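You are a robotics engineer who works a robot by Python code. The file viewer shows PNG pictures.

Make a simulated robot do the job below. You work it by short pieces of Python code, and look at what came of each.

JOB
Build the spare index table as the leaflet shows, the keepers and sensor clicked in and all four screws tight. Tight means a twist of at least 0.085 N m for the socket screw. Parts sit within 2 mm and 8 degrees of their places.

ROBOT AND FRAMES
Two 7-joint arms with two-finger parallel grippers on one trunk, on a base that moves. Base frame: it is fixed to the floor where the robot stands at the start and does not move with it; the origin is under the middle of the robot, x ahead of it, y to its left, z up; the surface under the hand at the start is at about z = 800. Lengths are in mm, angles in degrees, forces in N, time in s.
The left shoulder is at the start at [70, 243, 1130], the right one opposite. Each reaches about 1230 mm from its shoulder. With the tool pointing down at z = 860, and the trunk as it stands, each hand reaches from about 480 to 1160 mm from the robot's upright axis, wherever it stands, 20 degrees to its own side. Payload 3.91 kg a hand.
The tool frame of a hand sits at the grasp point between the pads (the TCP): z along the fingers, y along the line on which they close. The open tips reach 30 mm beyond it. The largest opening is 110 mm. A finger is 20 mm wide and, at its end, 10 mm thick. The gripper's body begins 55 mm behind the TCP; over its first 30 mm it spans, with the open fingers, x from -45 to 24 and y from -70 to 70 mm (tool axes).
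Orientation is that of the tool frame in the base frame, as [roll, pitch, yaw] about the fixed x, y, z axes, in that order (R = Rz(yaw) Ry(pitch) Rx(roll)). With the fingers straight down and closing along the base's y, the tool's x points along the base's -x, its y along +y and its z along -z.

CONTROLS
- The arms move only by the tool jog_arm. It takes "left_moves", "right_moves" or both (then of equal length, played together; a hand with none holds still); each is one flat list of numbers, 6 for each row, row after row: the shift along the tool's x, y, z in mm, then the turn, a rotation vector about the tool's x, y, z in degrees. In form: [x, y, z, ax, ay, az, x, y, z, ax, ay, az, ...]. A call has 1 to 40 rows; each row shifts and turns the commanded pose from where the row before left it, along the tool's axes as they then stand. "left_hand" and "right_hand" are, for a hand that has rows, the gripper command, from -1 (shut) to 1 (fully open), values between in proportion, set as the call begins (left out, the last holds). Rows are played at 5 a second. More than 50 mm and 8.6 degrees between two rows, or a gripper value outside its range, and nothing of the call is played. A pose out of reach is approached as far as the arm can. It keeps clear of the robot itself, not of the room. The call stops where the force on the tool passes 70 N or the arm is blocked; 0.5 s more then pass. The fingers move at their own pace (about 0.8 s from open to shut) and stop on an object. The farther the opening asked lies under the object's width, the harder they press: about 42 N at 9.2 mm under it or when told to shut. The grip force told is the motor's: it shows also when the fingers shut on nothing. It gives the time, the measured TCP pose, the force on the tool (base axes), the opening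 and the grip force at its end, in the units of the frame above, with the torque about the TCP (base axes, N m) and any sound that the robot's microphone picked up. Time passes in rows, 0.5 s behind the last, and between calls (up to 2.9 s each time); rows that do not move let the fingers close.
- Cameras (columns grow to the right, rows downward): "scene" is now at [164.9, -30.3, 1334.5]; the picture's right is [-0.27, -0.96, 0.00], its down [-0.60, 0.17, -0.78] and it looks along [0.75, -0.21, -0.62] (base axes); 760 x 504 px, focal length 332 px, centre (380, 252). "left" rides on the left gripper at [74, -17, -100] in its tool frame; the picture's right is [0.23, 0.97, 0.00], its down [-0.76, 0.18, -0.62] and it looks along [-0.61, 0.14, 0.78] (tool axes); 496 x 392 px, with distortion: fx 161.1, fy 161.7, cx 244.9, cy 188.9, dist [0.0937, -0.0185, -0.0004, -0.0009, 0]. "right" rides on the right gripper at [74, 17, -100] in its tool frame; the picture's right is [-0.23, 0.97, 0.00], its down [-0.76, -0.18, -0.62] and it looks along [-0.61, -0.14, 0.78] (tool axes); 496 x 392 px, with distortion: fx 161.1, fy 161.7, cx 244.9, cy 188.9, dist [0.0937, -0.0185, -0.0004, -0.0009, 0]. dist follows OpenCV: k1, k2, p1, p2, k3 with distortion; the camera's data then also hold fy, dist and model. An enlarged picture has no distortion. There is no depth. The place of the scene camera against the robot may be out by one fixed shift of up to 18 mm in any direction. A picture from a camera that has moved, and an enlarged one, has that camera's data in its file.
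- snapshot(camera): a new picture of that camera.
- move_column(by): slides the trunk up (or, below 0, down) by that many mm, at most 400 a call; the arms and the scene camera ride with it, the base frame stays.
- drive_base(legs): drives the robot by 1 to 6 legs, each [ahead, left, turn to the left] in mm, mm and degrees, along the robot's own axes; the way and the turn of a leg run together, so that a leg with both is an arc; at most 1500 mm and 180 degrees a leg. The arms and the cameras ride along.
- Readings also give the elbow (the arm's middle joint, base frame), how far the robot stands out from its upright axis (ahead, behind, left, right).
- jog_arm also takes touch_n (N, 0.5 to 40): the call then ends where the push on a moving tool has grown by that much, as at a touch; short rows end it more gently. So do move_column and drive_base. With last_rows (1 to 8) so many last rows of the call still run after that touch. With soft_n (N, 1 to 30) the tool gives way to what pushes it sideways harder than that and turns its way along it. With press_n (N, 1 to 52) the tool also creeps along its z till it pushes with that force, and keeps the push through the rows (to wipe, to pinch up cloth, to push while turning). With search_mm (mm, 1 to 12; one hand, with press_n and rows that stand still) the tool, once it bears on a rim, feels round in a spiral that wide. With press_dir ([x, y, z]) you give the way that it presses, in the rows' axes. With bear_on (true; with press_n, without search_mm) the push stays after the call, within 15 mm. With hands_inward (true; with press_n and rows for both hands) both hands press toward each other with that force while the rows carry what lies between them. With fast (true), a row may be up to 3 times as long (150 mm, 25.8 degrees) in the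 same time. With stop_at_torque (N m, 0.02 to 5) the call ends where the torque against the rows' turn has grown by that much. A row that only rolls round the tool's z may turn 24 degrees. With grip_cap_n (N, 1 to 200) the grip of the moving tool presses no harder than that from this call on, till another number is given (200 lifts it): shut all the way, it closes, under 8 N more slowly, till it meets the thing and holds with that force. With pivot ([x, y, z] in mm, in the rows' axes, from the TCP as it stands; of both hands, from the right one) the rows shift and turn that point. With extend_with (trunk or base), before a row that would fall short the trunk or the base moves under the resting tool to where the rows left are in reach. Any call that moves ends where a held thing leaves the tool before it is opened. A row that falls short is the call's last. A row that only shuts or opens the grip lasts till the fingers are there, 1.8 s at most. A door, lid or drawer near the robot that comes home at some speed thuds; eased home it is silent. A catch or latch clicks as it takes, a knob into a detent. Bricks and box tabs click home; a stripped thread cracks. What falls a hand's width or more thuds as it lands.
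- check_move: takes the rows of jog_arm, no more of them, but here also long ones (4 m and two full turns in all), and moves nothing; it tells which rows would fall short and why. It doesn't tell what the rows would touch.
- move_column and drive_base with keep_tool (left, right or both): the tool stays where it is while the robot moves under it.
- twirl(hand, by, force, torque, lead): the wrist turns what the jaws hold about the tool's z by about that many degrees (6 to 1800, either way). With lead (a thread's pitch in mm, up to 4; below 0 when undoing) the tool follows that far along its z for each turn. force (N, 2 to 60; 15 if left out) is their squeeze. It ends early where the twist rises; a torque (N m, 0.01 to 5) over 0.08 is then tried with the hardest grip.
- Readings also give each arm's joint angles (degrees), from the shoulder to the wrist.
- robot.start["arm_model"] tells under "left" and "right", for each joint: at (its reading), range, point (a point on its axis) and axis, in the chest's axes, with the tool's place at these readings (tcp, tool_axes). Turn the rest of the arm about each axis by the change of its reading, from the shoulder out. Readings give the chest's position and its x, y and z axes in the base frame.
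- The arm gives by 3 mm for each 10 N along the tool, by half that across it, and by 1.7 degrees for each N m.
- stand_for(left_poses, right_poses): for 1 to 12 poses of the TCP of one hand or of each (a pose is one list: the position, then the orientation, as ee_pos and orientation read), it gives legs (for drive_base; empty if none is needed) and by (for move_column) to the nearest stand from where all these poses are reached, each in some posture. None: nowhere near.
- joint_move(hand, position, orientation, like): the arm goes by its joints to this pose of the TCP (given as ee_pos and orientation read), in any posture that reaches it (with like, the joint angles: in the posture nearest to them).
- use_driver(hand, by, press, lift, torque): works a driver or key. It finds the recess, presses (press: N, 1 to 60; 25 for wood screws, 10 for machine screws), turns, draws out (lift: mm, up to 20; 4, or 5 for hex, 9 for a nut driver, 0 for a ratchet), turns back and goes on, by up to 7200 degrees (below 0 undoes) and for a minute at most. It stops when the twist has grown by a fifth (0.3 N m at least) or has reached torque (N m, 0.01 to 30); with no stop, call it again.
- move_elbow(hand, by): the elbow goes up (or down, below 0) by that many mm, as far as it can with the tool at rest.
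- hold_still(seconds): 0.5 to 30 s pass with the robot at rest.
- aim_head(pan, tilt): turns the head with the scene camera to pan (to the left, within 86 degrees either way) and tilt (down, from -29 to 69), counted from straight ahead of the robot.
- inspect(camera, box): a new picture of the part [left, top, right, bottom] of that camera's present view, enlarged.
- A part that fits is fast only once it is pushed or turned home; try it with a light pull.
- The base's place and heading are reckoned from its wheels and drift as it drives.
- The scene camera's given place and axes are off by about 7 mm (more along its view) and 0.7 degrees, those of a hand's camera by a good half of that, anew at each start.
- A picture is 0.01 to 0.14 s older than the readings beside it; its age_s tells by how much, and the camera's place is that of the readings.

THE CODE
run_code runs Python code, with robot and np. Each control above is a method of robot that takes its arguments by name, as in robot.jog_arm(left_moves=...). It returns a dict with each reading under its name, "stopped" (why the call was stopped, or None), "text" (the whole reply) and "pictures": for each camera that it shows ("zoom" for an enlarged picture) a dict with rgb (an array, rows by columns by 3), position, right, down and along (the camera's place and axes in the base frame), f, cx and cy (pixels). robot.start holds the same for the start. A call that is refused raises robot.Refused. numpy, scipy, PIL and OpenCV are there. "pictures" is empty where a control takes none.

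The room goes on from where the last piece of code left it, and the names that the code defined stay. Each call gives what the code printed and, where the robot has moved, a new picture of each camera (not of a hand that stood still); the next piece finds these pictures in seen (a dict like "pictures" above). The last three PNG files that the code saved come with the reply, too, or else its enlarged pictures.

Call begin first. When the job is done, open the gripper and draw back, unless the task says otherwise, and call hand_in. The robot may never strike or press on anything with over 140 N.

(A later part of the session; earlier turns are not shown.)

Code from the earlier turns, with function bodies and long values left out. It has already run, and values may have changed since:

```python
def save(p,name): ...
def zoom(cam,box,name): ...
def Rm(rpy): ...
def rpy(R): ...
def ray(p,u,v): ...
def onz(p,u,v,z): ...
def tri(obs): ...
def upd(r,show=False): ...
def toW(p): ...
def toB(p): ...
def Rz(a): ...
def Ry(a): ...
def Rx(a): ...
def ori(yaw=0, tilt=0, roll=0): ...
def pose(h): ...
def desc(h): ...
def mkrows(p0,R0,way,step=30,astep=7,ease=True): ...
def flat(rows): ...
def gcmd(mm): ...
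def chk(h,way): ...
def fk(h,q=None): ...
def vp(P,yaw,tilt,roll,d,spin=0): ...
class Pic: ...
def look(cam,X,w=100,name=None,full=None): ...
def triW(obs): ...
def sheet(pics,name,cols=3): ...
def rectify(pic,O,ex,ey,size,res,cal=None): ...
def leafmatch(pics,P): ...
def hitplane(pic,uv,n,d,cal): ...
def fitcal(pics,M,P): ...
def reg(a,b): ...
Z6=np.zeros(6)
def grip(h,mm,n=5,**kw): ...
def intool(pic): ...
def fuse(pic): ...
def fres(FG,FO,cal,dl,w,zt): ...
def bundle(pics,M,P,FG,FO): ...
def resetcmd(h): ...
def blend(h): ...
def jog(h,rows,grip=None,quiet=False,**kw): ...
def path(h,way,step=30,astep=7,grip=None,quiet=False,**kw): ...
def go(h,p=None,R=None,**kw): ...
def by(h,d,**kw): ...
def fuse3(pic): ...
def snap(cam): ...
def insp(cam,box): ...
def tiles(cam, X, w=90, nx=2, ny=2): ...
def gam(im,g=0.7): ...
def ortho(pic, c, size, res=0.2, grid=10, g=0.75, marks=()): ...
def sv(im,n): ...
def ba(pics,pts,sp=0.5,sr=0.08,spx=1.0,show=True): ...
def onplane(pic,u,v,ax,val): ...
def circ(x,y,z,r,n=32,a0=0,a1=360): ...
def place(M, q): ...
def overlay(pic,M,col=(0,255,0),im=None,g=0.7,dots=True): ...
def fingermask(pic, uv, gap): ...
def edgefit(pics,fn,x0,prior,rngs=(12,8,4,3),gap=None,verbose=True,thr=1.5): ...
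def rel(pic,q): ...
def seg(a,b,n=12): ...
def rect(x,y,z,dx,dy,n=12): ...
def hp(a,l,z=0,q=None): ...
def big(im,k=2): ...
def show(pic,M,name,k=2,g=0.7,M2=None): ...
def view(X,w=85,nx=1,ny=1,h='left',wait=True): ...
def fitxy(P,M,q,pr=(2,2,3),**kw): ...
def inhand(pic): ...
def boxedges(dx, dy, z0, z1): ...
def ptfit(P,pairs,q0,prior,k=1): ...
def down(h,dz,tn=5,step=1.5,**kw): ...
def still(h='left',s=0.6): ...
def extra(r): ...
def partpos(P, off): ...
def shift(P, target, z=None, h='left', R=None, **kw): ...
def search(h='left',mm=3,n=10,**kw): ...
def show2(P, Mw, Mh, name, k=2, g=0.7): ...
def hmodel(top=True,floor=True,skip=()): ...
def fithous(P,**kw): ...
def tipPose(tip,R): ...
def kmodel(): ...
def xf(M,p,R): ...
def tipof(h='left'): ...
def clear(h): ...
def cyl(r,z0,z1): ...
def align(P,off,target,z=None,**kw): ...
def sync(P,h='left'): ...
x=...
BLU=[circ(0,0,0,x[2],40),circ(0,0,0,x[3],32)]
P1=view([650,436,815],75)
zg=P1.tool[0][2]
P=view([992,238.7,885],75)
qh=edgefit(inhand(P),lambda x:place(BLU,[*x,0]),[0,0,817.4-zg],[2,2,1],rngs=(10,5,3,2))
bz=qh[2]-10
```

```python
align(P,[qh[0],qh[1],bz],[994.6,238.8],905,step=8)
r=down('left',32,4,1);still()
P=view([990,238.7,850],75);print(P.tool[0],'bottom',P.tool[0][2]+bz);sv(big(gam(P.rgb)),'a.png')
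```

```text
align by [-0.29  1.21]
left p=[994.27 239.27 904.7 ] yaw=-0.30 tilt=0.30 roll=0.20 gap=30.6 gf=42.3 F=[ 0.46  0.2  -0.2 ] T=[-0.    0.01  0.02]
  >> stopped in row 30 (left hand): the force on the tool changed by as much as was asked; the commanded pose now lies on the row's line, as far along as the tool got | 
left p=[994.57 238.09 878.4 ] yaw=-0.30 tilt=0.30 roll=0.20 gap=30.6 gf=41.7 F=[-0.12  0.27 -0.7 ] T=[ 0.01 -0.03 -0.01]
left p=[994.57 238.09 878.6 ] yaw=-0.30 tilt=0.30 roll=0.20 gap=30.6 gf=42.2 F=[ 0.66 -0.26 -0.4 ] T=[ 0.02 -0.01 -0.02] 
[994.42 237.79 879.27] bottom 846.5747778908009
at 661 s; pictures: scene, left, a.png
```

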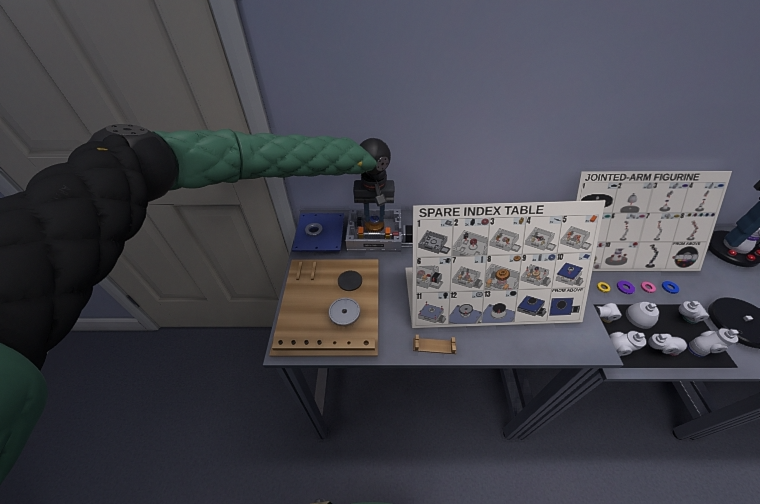

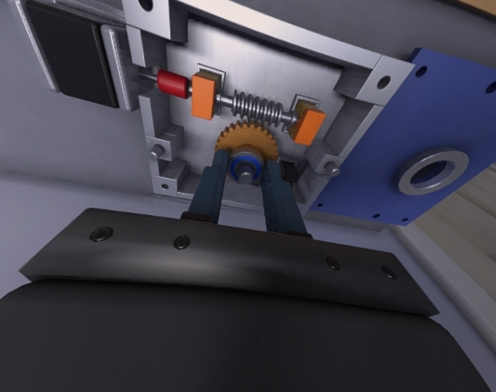

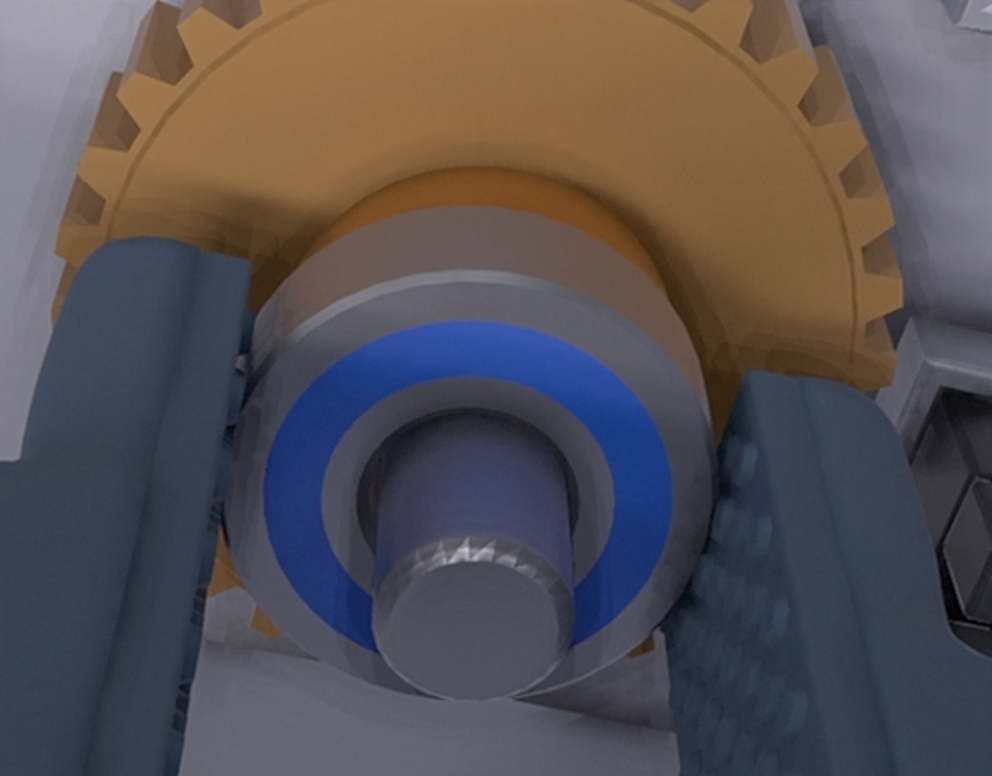

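```python
r=down('left',2,5,1,quiet=True)
grip('left',42,n=5)
by('left',[0,0,45],step=10)
path('left',[([940,240,930],ori(45)),([912.2,226,900],ori(89.2))],grip=gcmd(20))
P=view([912,222,846],100);print(P.tool[0]);sv(ortho(P,[918,222,847],(90,60),0.12,grid=5),'a.png')
full=snap('left');print('fin',full.onz(385,102,803),'plate',full.onz(325,175,803))
```

```text
left p=[993.54 238.18 876.3 ] yaw=-0.30 tilt=0.10 roll=0.20 gap=41.8 gf=0.0 F=[-1.17 -0.07  0.2 ] T=[0.04 0.02 0.  ]
left p=[995.08 239.4  921.3 ] yaw=-0.30 tilt=0.20 roll=0.20 gap=41.8 gf=0.0 F=[-2.12 -0.38  0.1 ] T=[ 0.02 -0.01  0.02]
left p=[911.86 225.31 900.  ] yaw=89.10 tilt=-0.00 roll=0.30 gap=19.6 gf=0.1 F=[-0.03  1.08  0.1 ] T=[0.01 0.01 0.  ]
[912.09 225.46 900.2 ]
fin [780.21 164.74 803.  ] plate [790.37 257.   803.  ]
at 669 s; pictures: scene, left, a.png
```

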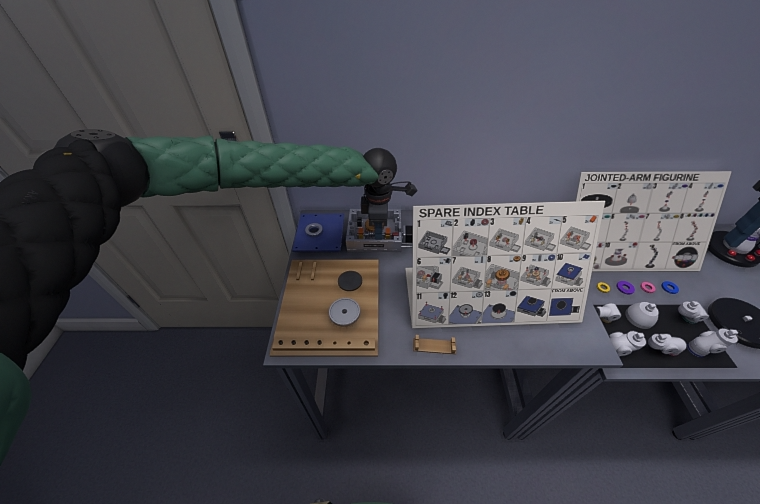

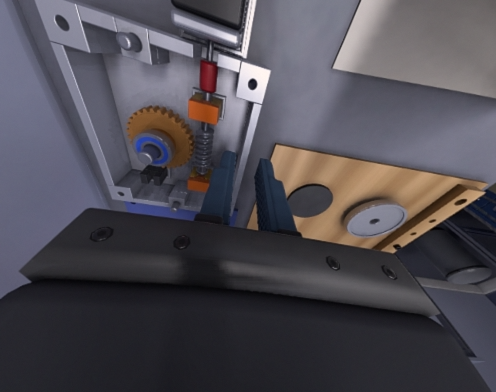

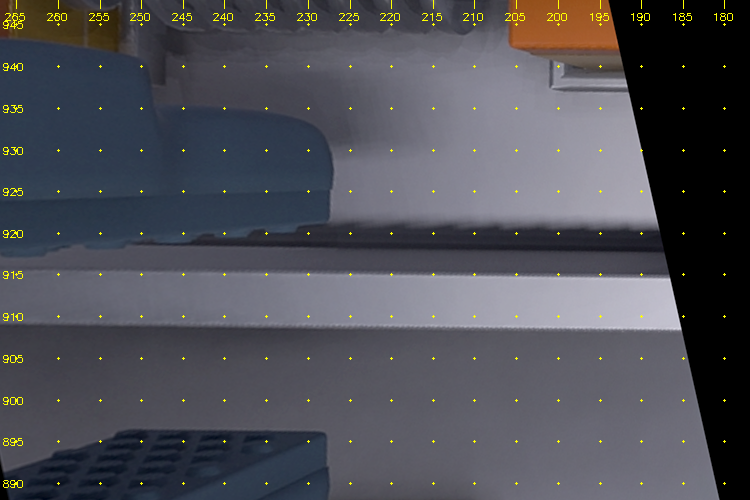

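```python
sync(P)
shift(P,[912.1,225.5,860],step=8,touch_n=5)
grip('left',0,n=7)
r=by('left',[-27.5,0,0],step=1.5,touch_n=32)
still()
```

```text
left p=[911.06 226.16 859.9 ] yaw=89.10 tilt=-0.00 roll=0.30 gap=19.6 gf=0.2 F=[ 0.72 -0.89 -0.2 ] T=[ 0.03 -0.03  0.02]
left p=[912.06 224.85 859.9 ] yaw=89.00 tilt=-0.20 roll=0.20 gap=6.7 gf=42.0 F=[-0.11 -1.25  1.5 ] T=[-0.1  -0.1  -0.15]
left p=[888.19 227.3  860.3 ] yaw=89.60 tilt=-0.00 roll=-0.10 gap=6.7 gf=42.0 F=[13.64  0.5   0.4 ] T=[-0.55 -0.25  0.04]
left p=[888.19 227.3  860.3 ] yaw=89.60 tilt=-0.00 roll=-0.10 gap=6.7 gf=41.5 F=[13.41  1.28  0.7 ] T=[ 0.02 -0.34  0.1 ]
at 678 s; pictures: scene, left
```

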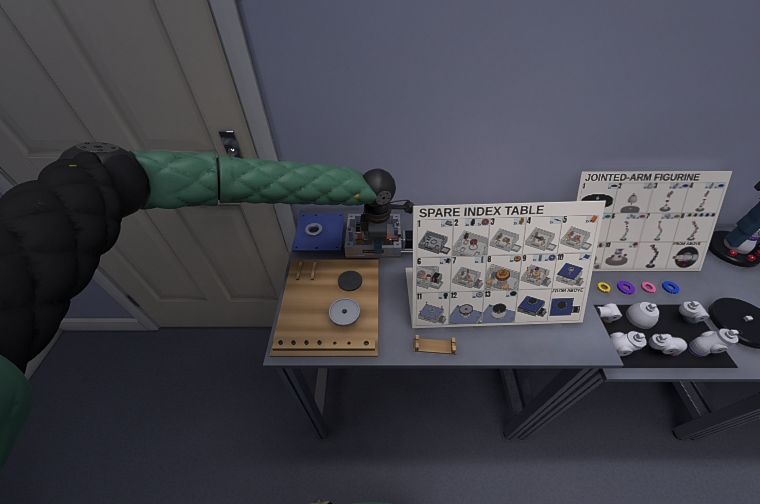

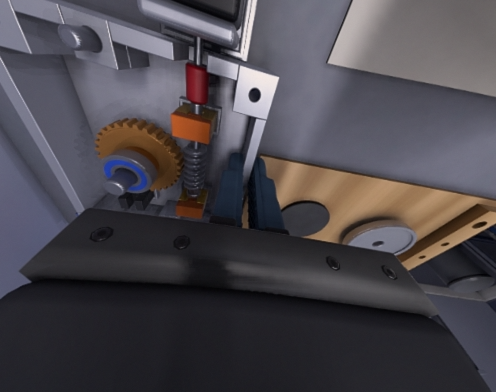

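```python
by('left',[3,0,0]);still()
grip('left',20,n=4)
by('left',[0,0,55],step=10)
path('left',[([930,245,935],ori(45)),([965,240,930],ori(0))],grip=1)
HOUS=np.array([955.6,240.5,846.3,-0.2])
Hi=view(hp(0,-15,-5),135,2,2);q=fithous(Hi);HOUS=np.r_[q[:2],846.3,q[3]];print(HOUS)
show(Hi,place(hmodel(floor=False),q),'a.png',k=1.5);
```

```text
left p=[888.28 227.34 860.3 ] yaw=89.60 tilt=-0.00 roll=0.00 gap=6.7 gf=42.4 F=[5.3  0.35 0.4 ] T=[ 0.34 -0.22  0.16]
left p=[888.32 227.24 860.3 ] yaw=89.60 tilt=-0.10 roll=0.00 gap=6.7 gf=41.9 F=[3.85 0.92 2.1 ] T=[ 0.05 -0.16  0.08] 
left p=[888.33 227.47 860.8 ] yaw=89.70 tilt=-0.00 roll=0.00 gap=20.0 gf=0.1 F=[ 0.45 -0.02 -0.5 ] T=[-0.01  0.02  0.  ]
left p=[889.22 225.67 914.8 ] yaw=89.60 tilt=-0.00 roll=0.00 gap=20.0 gf=0.1 F=[0.22 0.75 0.1 ] T=[-0.01 -0.01  0.02]
left p=[964.54 241.12 932.1 ] yaw=0.00 tilt=-0.10 roll=-0.10 gap=109.7 gf=0.0 F=[ 0.25 -0.33 -0.2 ] T=[-0.01  0.02  0.  ]
fit [955.84 241.61 844.23   0.02] n 80 of 96 med|r| 0.34 in1px 0.85
[955.84 241.61 846.3    0.02]
at 686 s; pictures: scene, left, a.png
```

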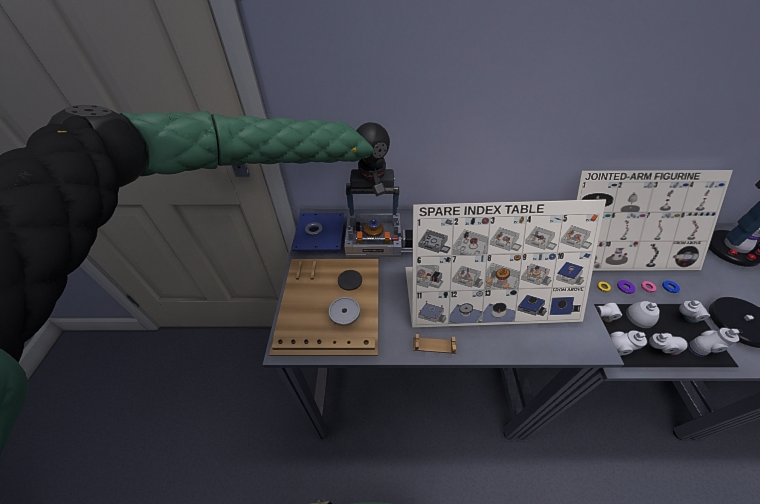

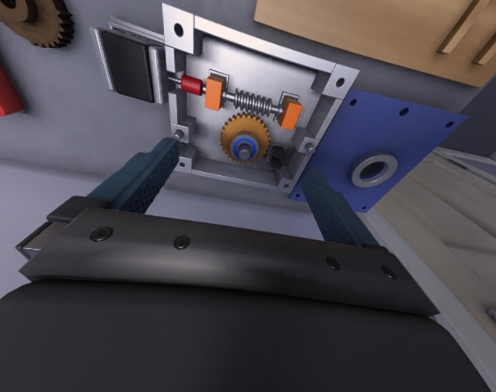

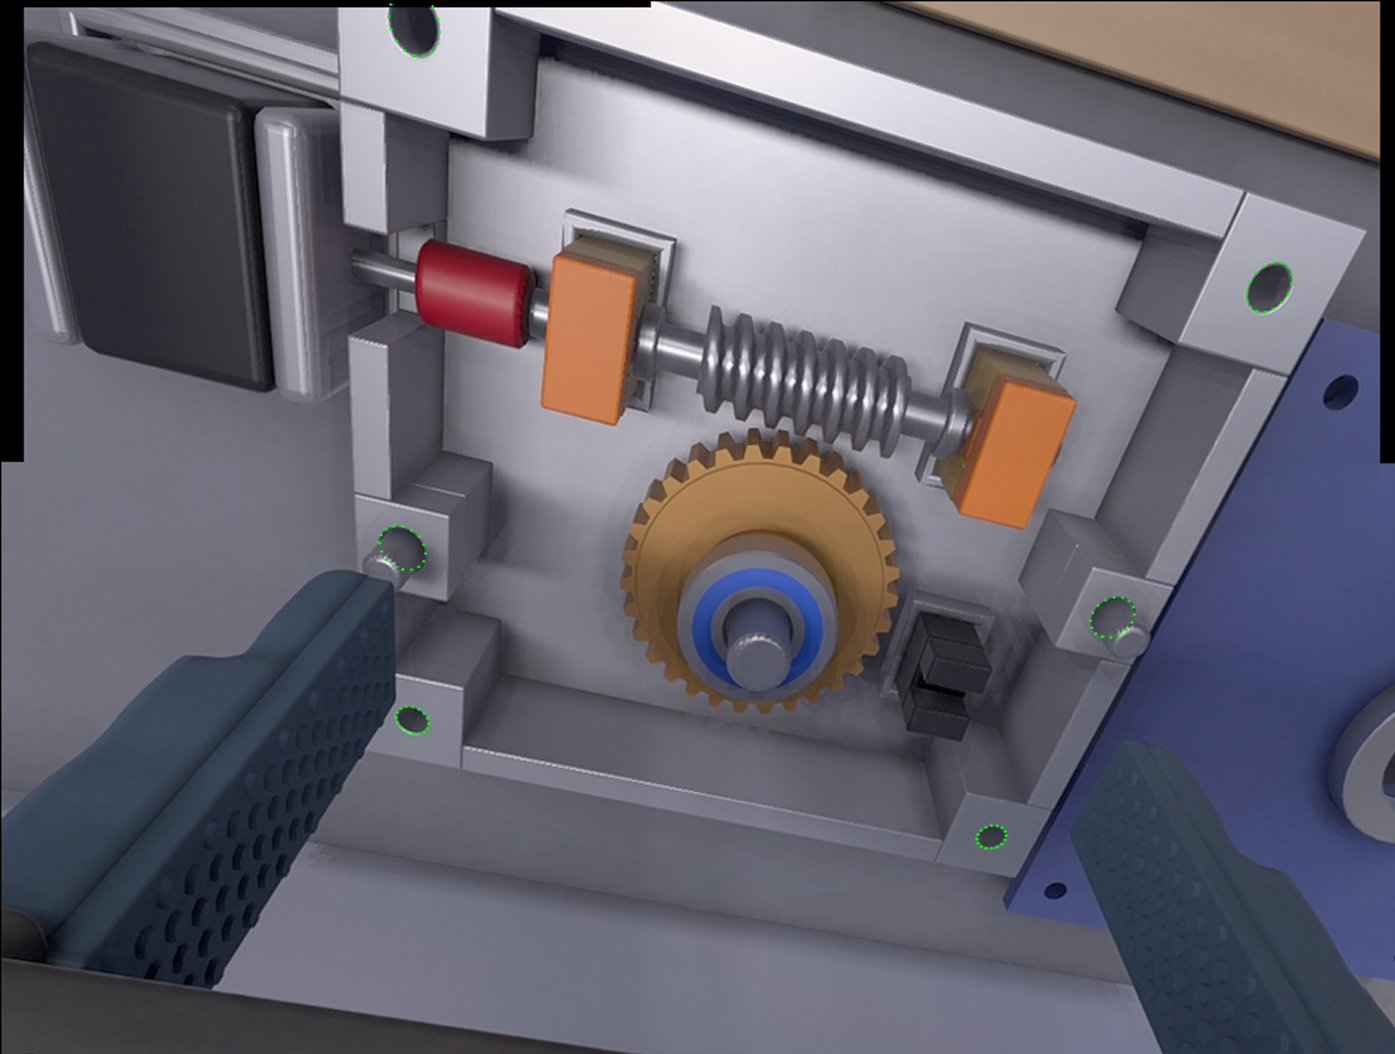

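```python
LID=[circ(a,l,0,3.3,16) for a in(-60,60) for l in(-70,70)]+[circ(0,72,0,4.35,16),circ(20,-72,0,4.35,16)]
t=chk('left',[([940,350,930],ori(90)),([977,424,900],ori(180.7)),([977,424,850],ori(180.7))]);print(t)
path('left',[([930,330,935],ori(60)),([940,400,930],ori(140)),([977,424,900],ori(180.7)),([977,424,880],ori(180.7))],grip=gcmd(64))
P=view([985,415,822],135,2,2);print(P.tool[0],fk('left')[0][[3,5]])
q=edgefit(P,lambda q:place(LID,q),[978.6,408.1,819.7,90.7],[3,3,3,2])
x=edgefit(P,lambda x:[circ(x[0],x[1],829.4,x[2],40)],[977.1,423.9,24.3],[2,2,1],rngs=(8,5,3,2))
show(P,place(LID,q)+[circ(x[0],x[1],829.4,x[2],40)],'a.png',k=1.5);
```

```text
every row is in reach
left p=[976.94 424.3  879.3 ] yaw=-179.30 tilt=0.10 roll=0.10 gap=63.8 gf=0.0 F=[-0.13  0.05  0.1 ] T=[0.01 0.02 0.04]
[977.06 424.39 879.96] [[ 623.11  749.62 1236.11]
 [ 970.4   425.52 1078.1 ]]
fit [977.94 407.65 818.02  90.71] n 45 of 96 med|r| 0.35 in1px 0.89
fit [977.57 424.2   24.54] n 23 of 40 med|r| 0.60 in1px 0.74
at 693 s; pictures: scene, left, a.png
```

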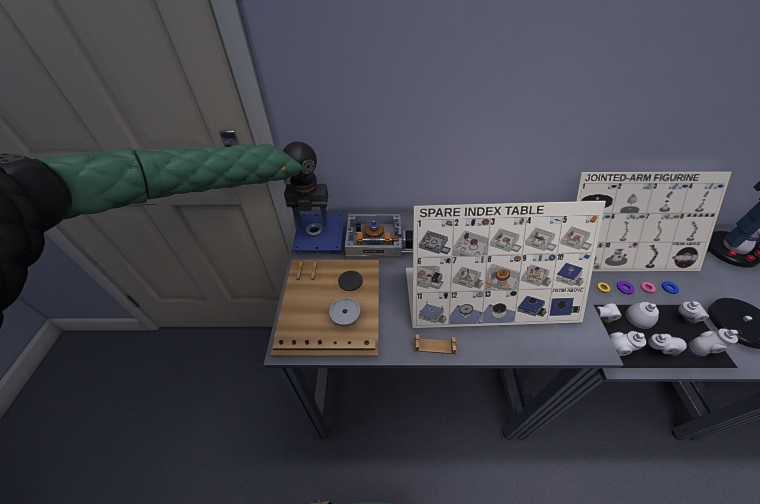

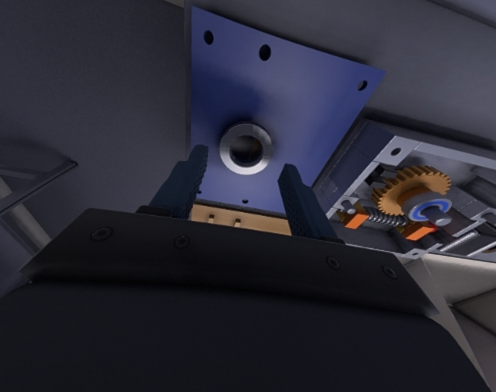

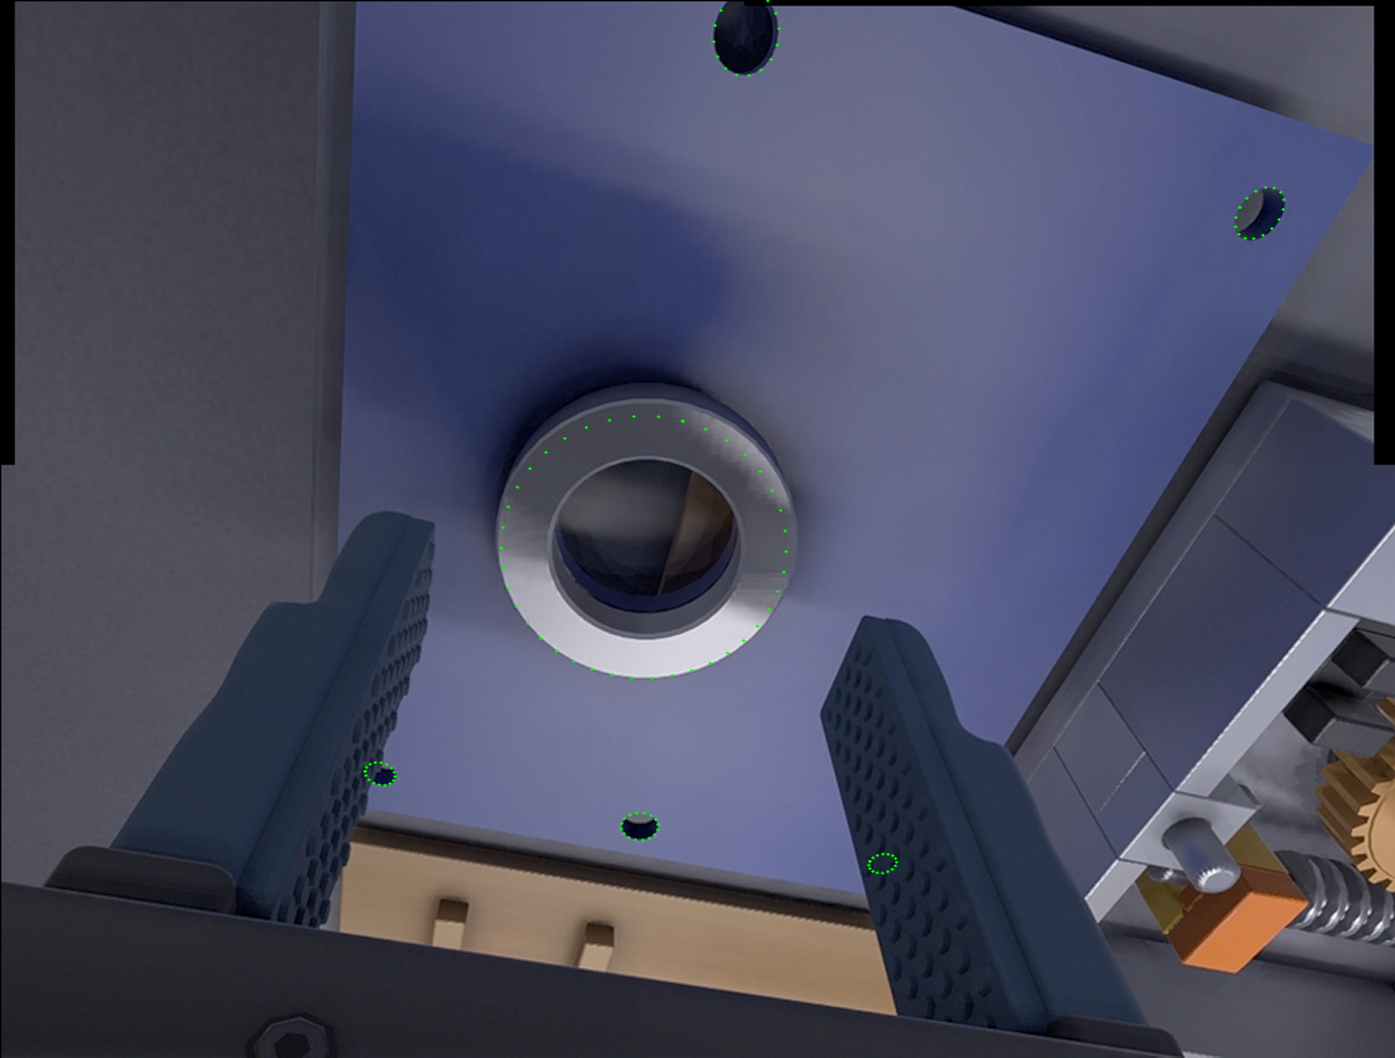

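```python
import inspect as _i
print(desc('left'))
print('LID',type(LID),len(LID))
P=view((977,410,822),200,2,2,'left') if False else P
sv(P.rgb if hasattr(P,'rgb') else P.im,'a.png')
print([k for k in dir(P) if not k.startswith('_')])
print(HOUS)
```

```text
left p=[976.72 424.32 879.6 ] yaw=-179.30 tilt=0.10 roll=0.10 gap=63.8 gf=0.0 F=[-0.26  1.09 -0.1 ] T=[0.   0.02 0.  ]
LID <class 'list'> 6
['Rn', 'cam', 'cx', 'cy', 'dist', 'ext', 'f', 'fy', 'gap', 'on', 'onz', 'proj', 'raw', 'ray', 'rgb', 'save', 'tool']
[955.84 241.61 846.3    0.02]
at 693 s; pictures: a.png
```

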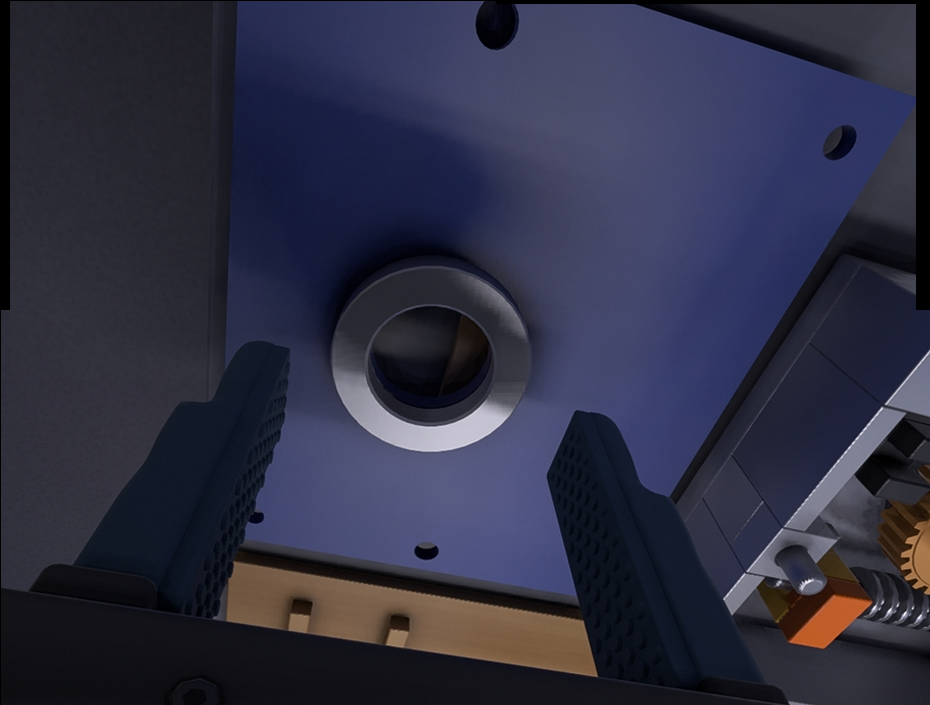

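```python
P1=P
print(_i.getdoc(edgefit), _i.getdoc(show))
sync(P)
r=by('left',[0,0,-14])
print(desc('left'))
P2=view((977,420,822),150,1,1,'left')
print(P2.tool, P2.rgb.shape)
sv(P2.rgb,'a.png')
print([ (np.array(m).shape, np.round(np.array(m).mean(0),1)) for m in LID])
```

```text
None None
left p=[976.37 423.62 864.5 ] yaw=-179.20 tilt=0.20 roll=0.10 gap=63.8 gf=0.0 F=[0.43 0.52 0.6 ] T=[-0.   -0.02 -0.02]
left p=[976.37 423.62 864.5 ] yaw=-179.20 tilt=0.20 roll=0.10 gap=63.8 gf=0.0 F=[0.43 0.52 0.6 ] T=[-0.   -0.02 -0.02]
(array([977.19, 423.89, 865.48]), array([[ 1.  ,  0.01, -0.  ],
       [ 0.01, -1.  , -0.  ],
       [-0.  ,  0.  , -1.  ]])) (388, 496, 3)
[((17, 3), array([-59.8, -70. ,   0. ])), ((17, 3), array([-59.8,  70. ,   0. ])), ((17, 3), array([ 60.2, -70. ,   0. ])), ((17, 3), array([60.2, 70. ,  0. ])), ((17, 3), array([ 0.3, 72. ,  0. ])), ((17, 3), array([ 20.3, -72. ,   0. ]))]
at 694 s; pictures: scene, left, a.png
```

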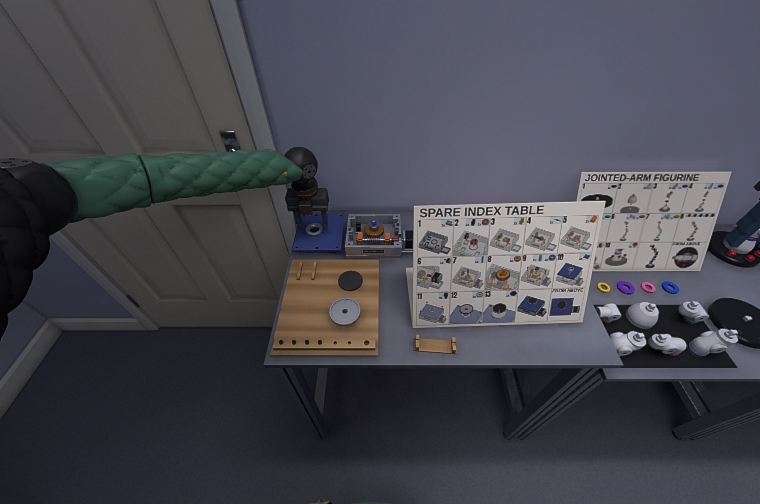

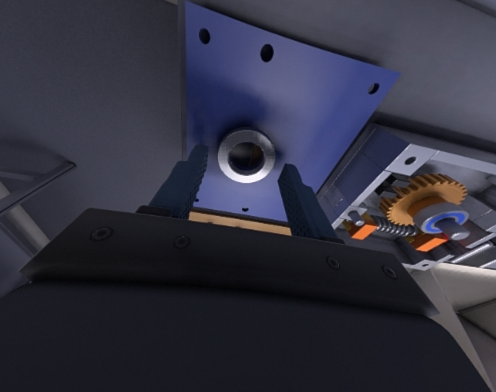

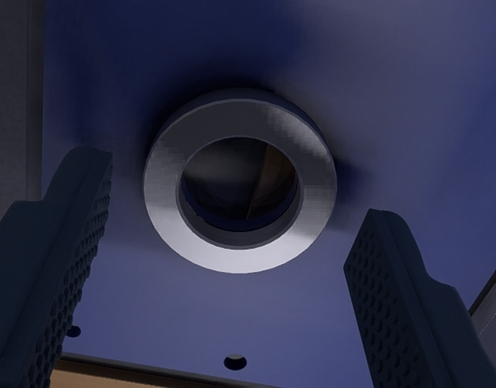

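```python
P3=view((977,420,822),60,1,1,'left')
def fn(x): return [circ(x[0],x[1],x[2],x[3],48),circ(x[0],x[1],x[2],x[4],48)]
# initial guess via top edge points
for z in (824,826,828,830):
    pts=[P1.onz(*p,z) for p in [(332,362),(530,360),(432,451),(432,265)]]
    print(z,np.round(pts,1).tolist())
sv(gam(P3.rgb,0.6),'b.png')
try:
    res=edgefit([P1,P2],fn,[978,423.6,827,22,14],[3,3,4,5,5])
    print(res)
except Exception as e:
    import traceback;traceback.print_exc()
```

```text
824 [[971.7, 449.3, 824.0], [985.2, 398.4, 824.0], [950.8, 416.3, 824.0], [1002.6, 429.8, 824.0]]
826 [[972.7, 449.2, 826.0], [986.1, 399.0, 826.0], [952.1, 416.7, 826.0], [1003.2, 430.0, 826.0]]
828 [[973.7, 449.1, 828.0], [986.9, 399.6, 828.0], [953.4, 417.0, 828.0], [1003.8, 430.1, 828.0]]
830 [[974.7, 449.0, 830.0], [987.7, 400.2, 830.0], [954.7, 417.4, 830.0], [1004.4, 430.3, 830.0]]
fit [978.35 423.78 829.18  22.74  16.84] n 115 of 192 med|r| 0.53 in1px 0.70
[978.35 423.78 829.18  22.74  16.84]
at 695 s; pictures: scene, b.png
```

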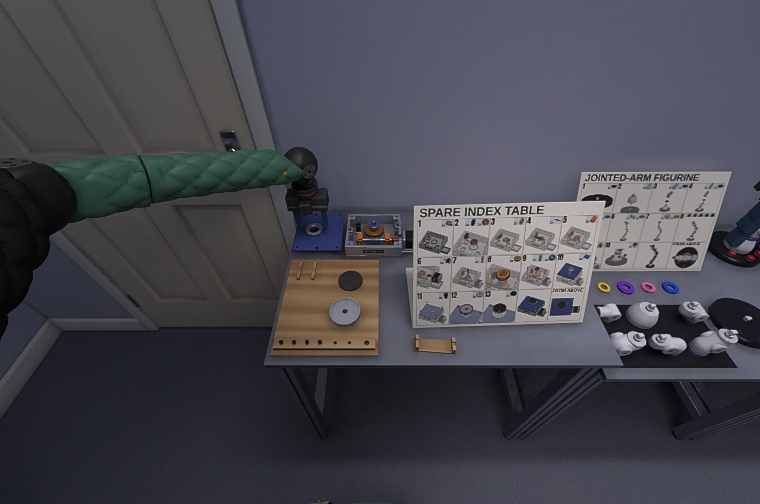

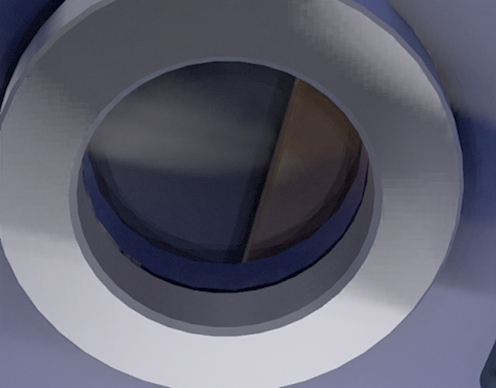

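```python
res=edgefit([P1,P2],fn,[978.3,423.7,827,26,16],[3,3,4,2,2],rngs=(8,5,3,3))
show(P2,fn(res),'a.png',k=3)
```

```text
fit [978.32 423.77 828.74  25.81  16.85] n 192 of 192 med|r| 0.89 in1px 0.56
at 695 s; pictures: a.png
```

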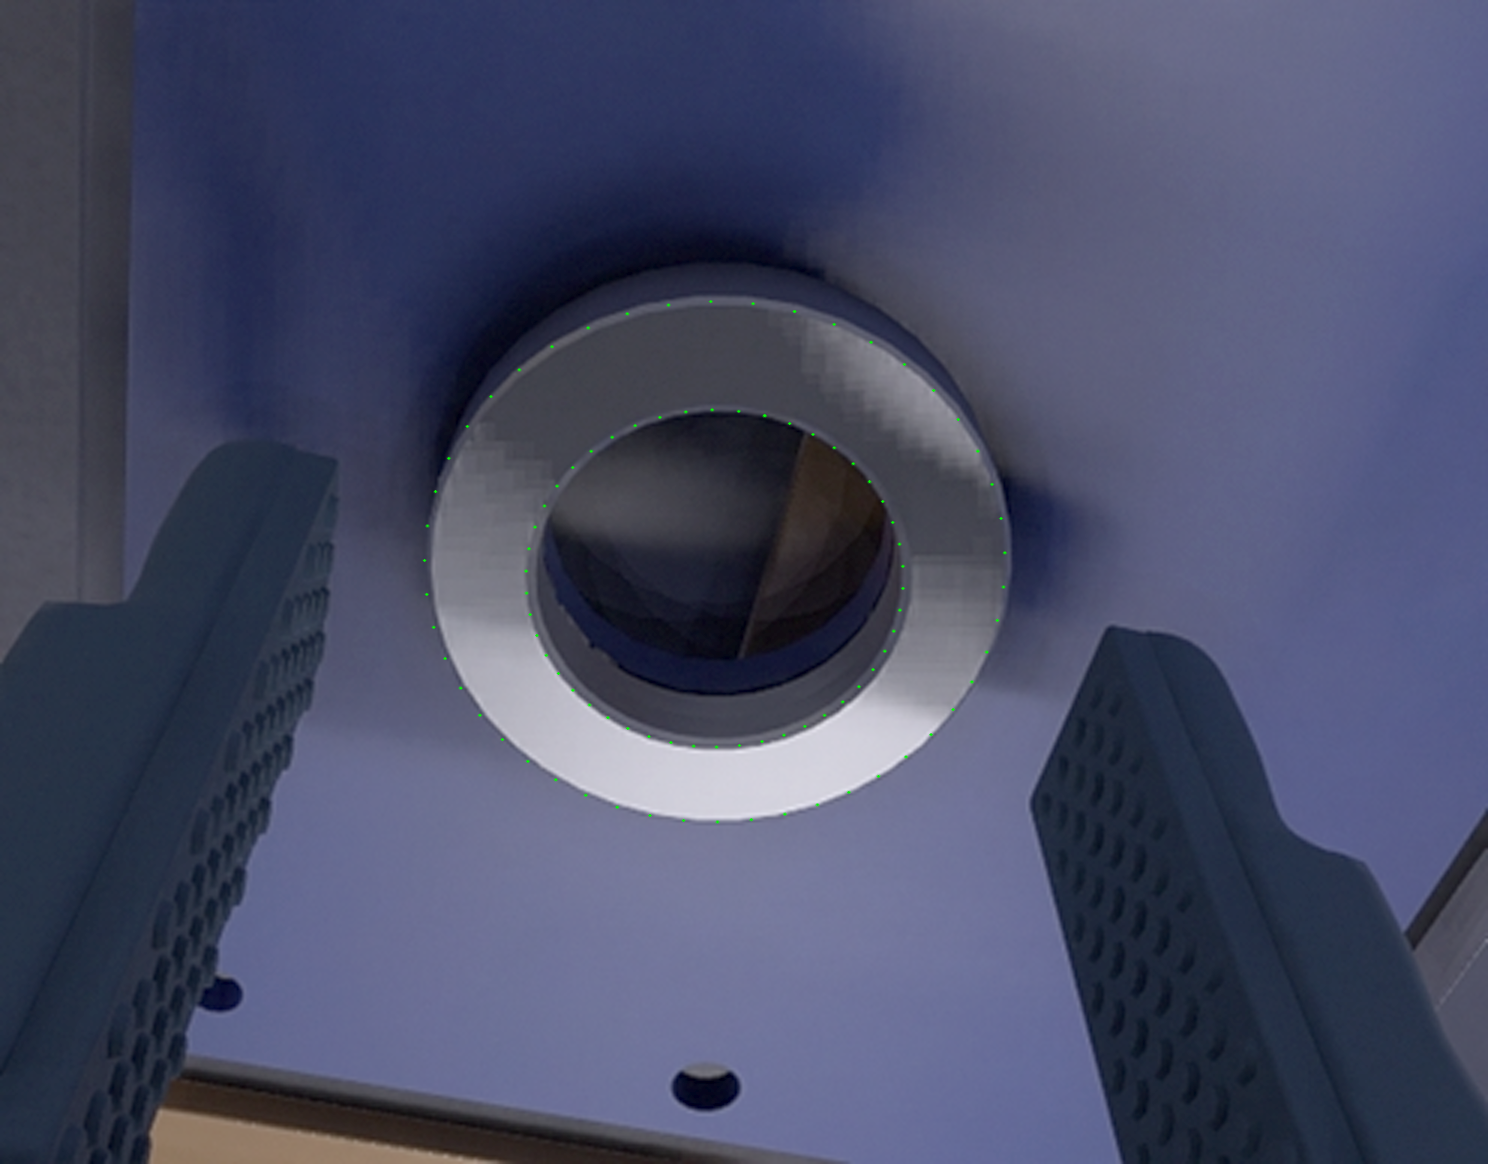

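```python
r=shift(P2,[978.0,423.6],z=856)
print(desc('left'))
r=down('left',9,tn=4,step=1.5)
print(r['stopped'],desc('left'))
P=view((977,420,822),150,1,1,'left'); print(P.tool[0])
show(P,fn(res),'a.png',k=2)
```

```text
left p=[977.72 423.01 856.  ] yaw=-179.30 tilt=0.10 roll=0.10 gap=63.8 gf=0.2 F=[-0.77 -0.23  0.3 ] T=[ 0.01  0.02 -0.02]
left p=[977.72 423.01 856.  ] yaw=-179.30 tilt=0.10 roll=0.10 gap=63.8 gf=0.2 F=[-0.77 -0.23  0.3 ] T=[ 0.01  0.02 -0.02]
  >> stopped in row 6 (left hand): the force on the tool changed by as much as was asked; the commanded pose now lies on the row's line, as far along as the tool got | 
left p=[978.85 424.92 850.5 ] yaw=-179.20 tilt=0.10 roll=0.00 gap=63.8 gf=0.0 F=[-0.15 -1.16  1.  ] T=[ 0.01 -0.04  0.02]
stopped in row 6 (left hand): the force on the tool changed by as much as was asked; the commanded pose now lies on the row's line, as far along as the tool got left p=[978.85 424.92 850.5 ] yaw=-179.20 tilt=0.10 roll=0.00 gap=63.8 gf=0.0 F=[-0.15 -1.16  1.  ] T=[ 0.01 -0.04  0.02]
[978.32 424.27 850.3 ]
at 698 s; pictures: scene, left, a.png
```

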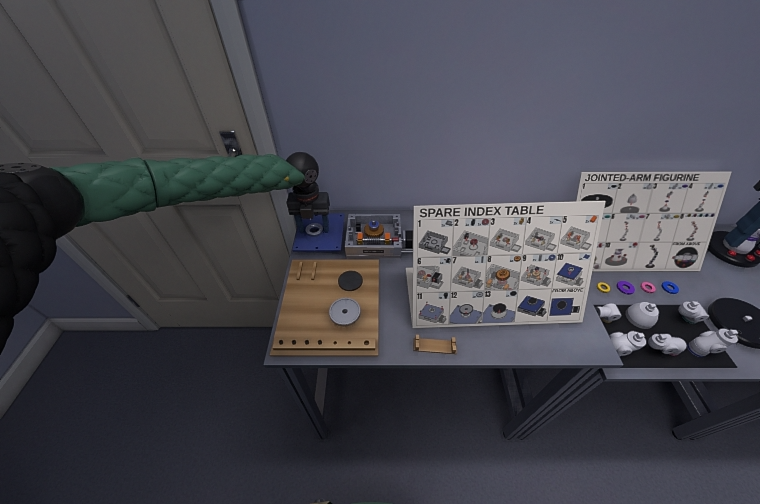

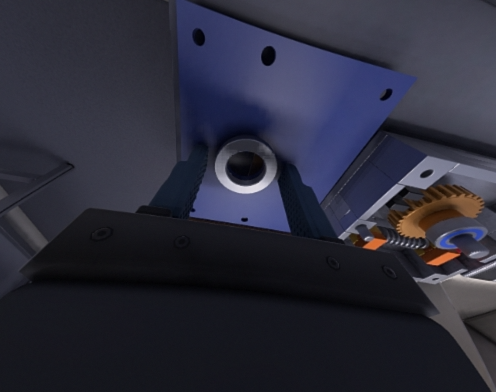

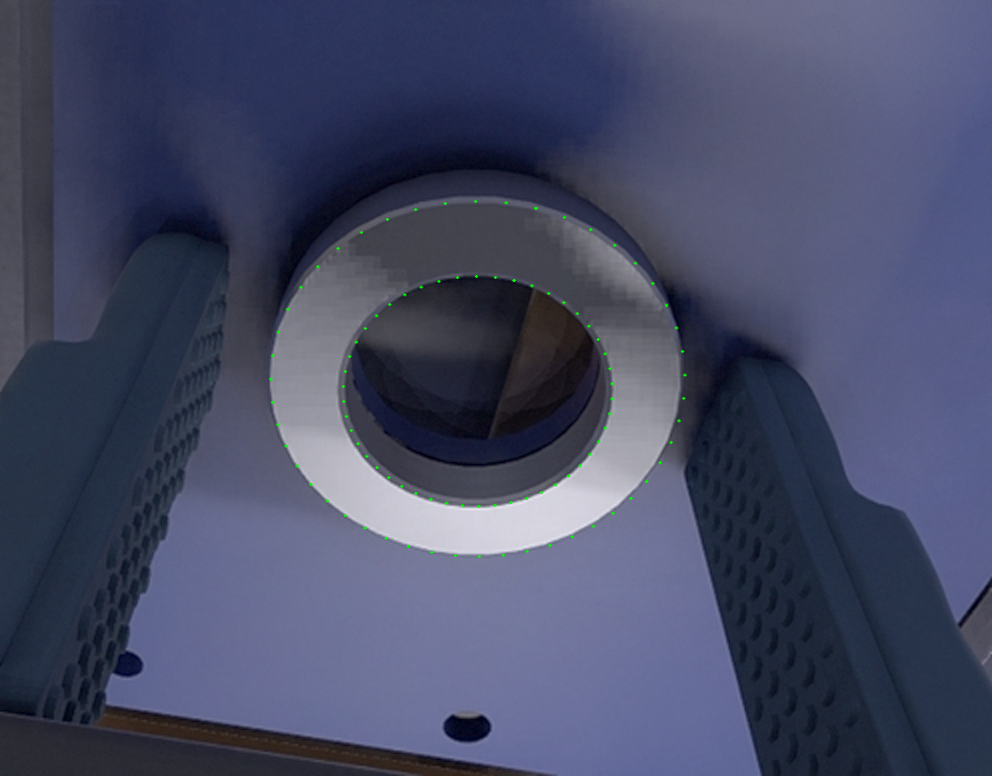

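```python
r=shift(P,[978.2,423.9],z=851.3)
print(desc('left'))
r=jog('left',[Z6]*6,-1,grip_cap_n=200)
print(desc('left'))
r=by('left',[0,0,8],step=2)
r=still('left')
P=view((977,410,828),260,2,2,'left'); print(P.tool[0])
sv(P.rgb,'a.png')
```

```text
left p=[977.37 424.06 850.3 ] yaw=-179.30 tilt=0.10 roll=0.10 gap=63.8 gf=0.1 F=[-0.65  0.48 -0.1 ] T=[-0.02 -0.02  0.03]
left p=[977.37 424.06 850.3 ] yaw=-179.30 tilt=0.10 roll=0.10 gap=63.8 gf=0.1 F=[-0.65  0.48 -0.1 ] T=[-0.02 -0.02  0.03]
left p=[977.53 423.69 850.7 ] yaw=-179.20 tilt=0.20 roll=0.10 gap=51.5 gf=42.0 F=[-0.65 -0.5   2.3 ] T=[-0.   -0.04  0.01]
left p=[977.53 423.69 850.7 ] yaw=-179.20 tilt=0.20 roll=0.10 gap=51.5 gf=42.0 F=[-0.65 -0.5   2.3 ] T=[-0.   -0.04  0.01]
left p=[977.49 423.78 859.7 ] yaw=-179.20 tilt=0.30 roll=-0.00 gap=51.5 gf=41.9 F=[-0.01  0.76 -3.1 ] T=[0.02 0.02 0.  ]
left p=[977.48 423.56 859.6 ] yaw=-179.20 tilt=0.30 roll=-0.00 gap=51.5 gf=41.9 F=[ 0.5   0.11 -3.4 ] T=[0.09 0.01 0.02] 
[977.38 423.91 859.36]
at 703 s; pictures: scene, left, a.png
```

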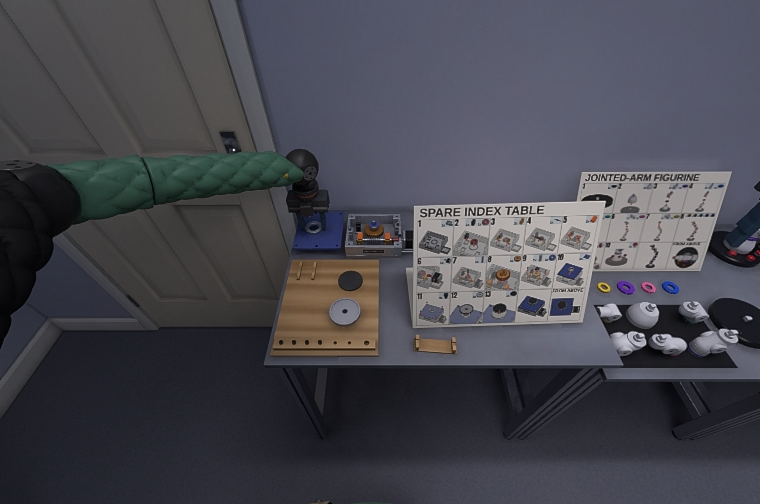

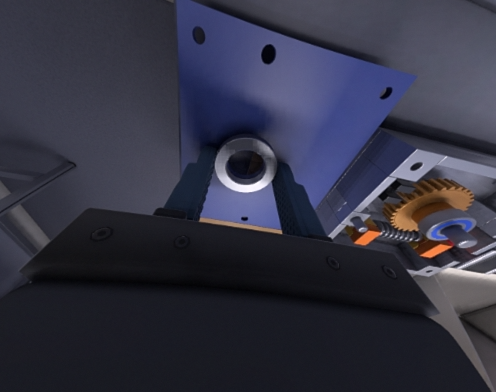

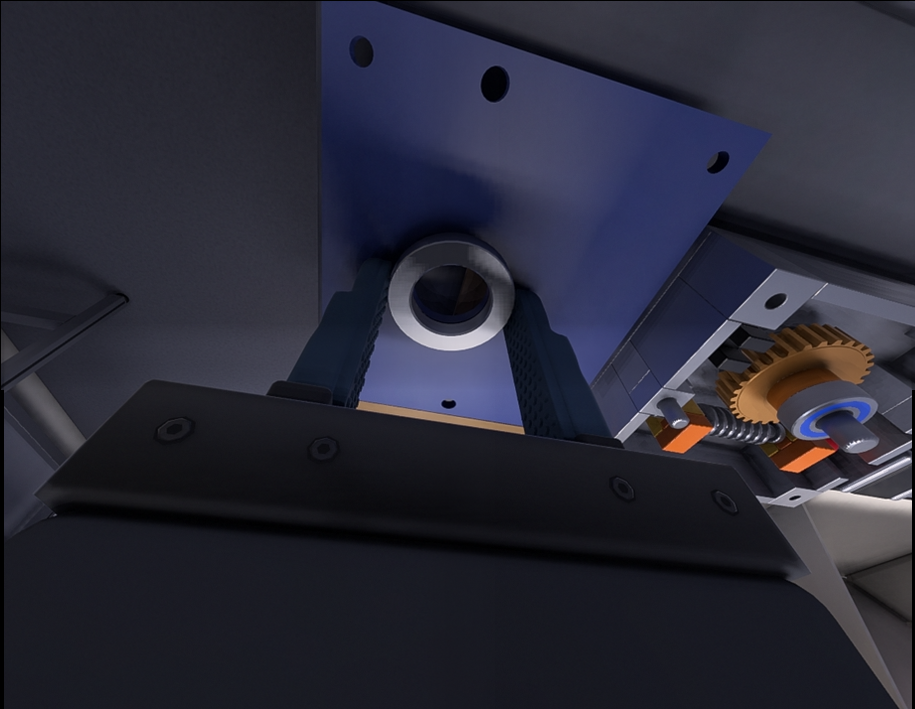

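```python
r=by('left',[0,0,72],step=12)
way=[([968,380,932],ori(150,0,0)),([968,330,932],ori(110,0,0)),([971.3,290,932],ori(90,0,0))]
print(chk('left',way))
r=path('left',way,step=12) if 'step' in str(_i.signature(path)) or 'kw' in str(_i.signature(path)) else path('left',way)
print(desc('left'))
P=view((965,230,870),300,2,2,'left'); print(P.tool[0])
sv(P.rgb,'a.png')
```

```text
left p=[977.45 423.87 930.5 ] yaw=-179.20 tilt=0.30 roll=-0.00 gap=51.5 gf=42.1 F=[-0.44 -0.74 -3.2 ] T=[ 0.04  0.01 -0.02]
every row is in reach
left p=[970.89 290.27 931.2 ] yaw=90.10 tilt=-0.30 roll=-0.30 gap=51.5 gf=42.4 F=[-0.15 -0.4  -3.7 ] T=[-0.02 -0.02  0.04]
left p=[970.89 290.27 931.2 ] yaw=90.10 tilt=-0.30 roll=-0.30 gap=51.5 gf=42.4 F=[-0.15 -0.4  -3.7 ] T=[-0.02 -0.02  0.04]
[971.7  289.71 931.87]
at 709 s; pictures: scene, left, a.png
```

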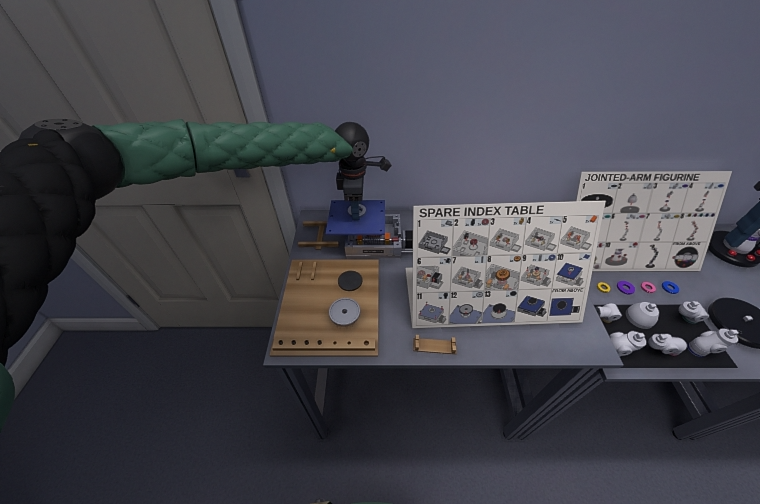

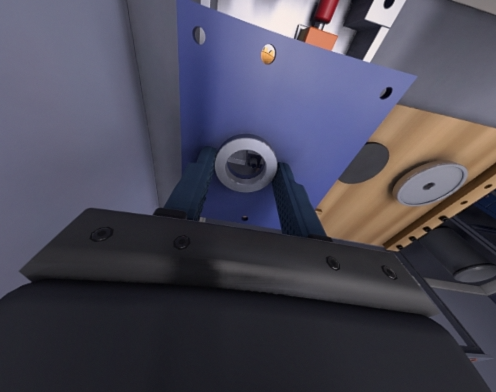

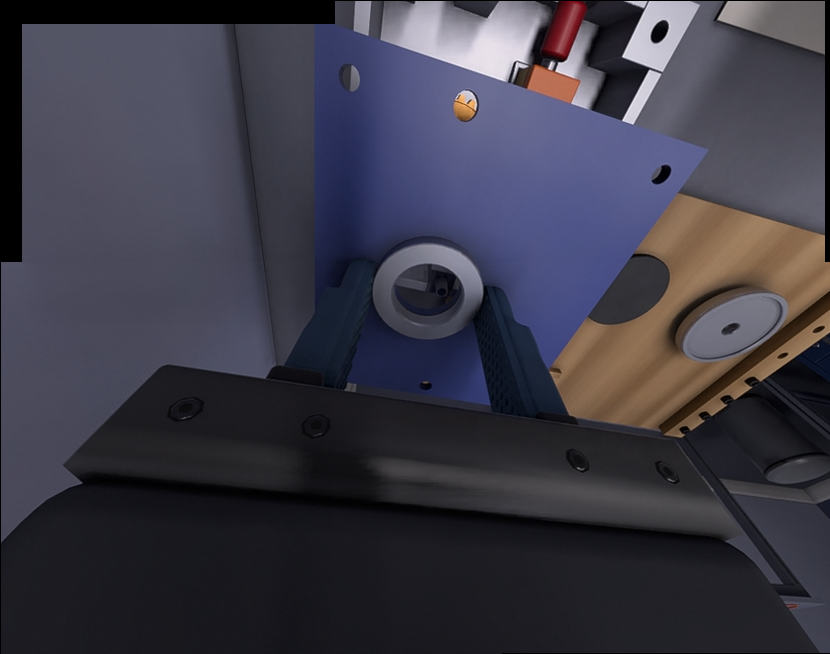

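```python
Pm=view((965,250,900),170,2,2,'left')
H=inhand(Pm)
LM=[circ(-60,-70,0,3.3),circ(60,-70,0,3.3),circ(0,72,0,4.2),circ(20,-72,0,4.2),circ(15.5,0,8.3,25.7,48),circ(15.5,0,8.3,16.5,48)]
print([np.round(np.ptp(np.array(m),axis=0),1) for m in LID])
def fl(x): 
    M=[circ(-60,-70,0,x[4]),circ(60,-70,0,x[4]),circ(0,72,0,x[5]),circ(20,-72,0,x[5]),circ(15.5,0,x[6],25.7,48),circ(15.5,0,x[6],16.5,48)]
    return place(M,x[:4])
x=edgefit([H],fl,[0,15.5,-30.7,-90,3.5,4.2,8.3],[2,2,1,2,1,1,1],rngs=(8,5,3,3))
show(H,fl(x),'a.png',k=2)
```

```text
[array([6.6, 6.6, 0. ]), array([6.6, 6.6, 0. ]), array([6.6, 6.6, 0. ]), array([6.6, 6.6, 0. ]), array([8.7, 8.7, 0. ]), array([8.7, 8.7, 0. ])]
fit [  0.05  16.37 -33.02 -90.15   3.42   4.21   9.12] n 205 of 224 med|r| 0.43 in1px 0.67
at 710 s; pictures: scene, a.png
```

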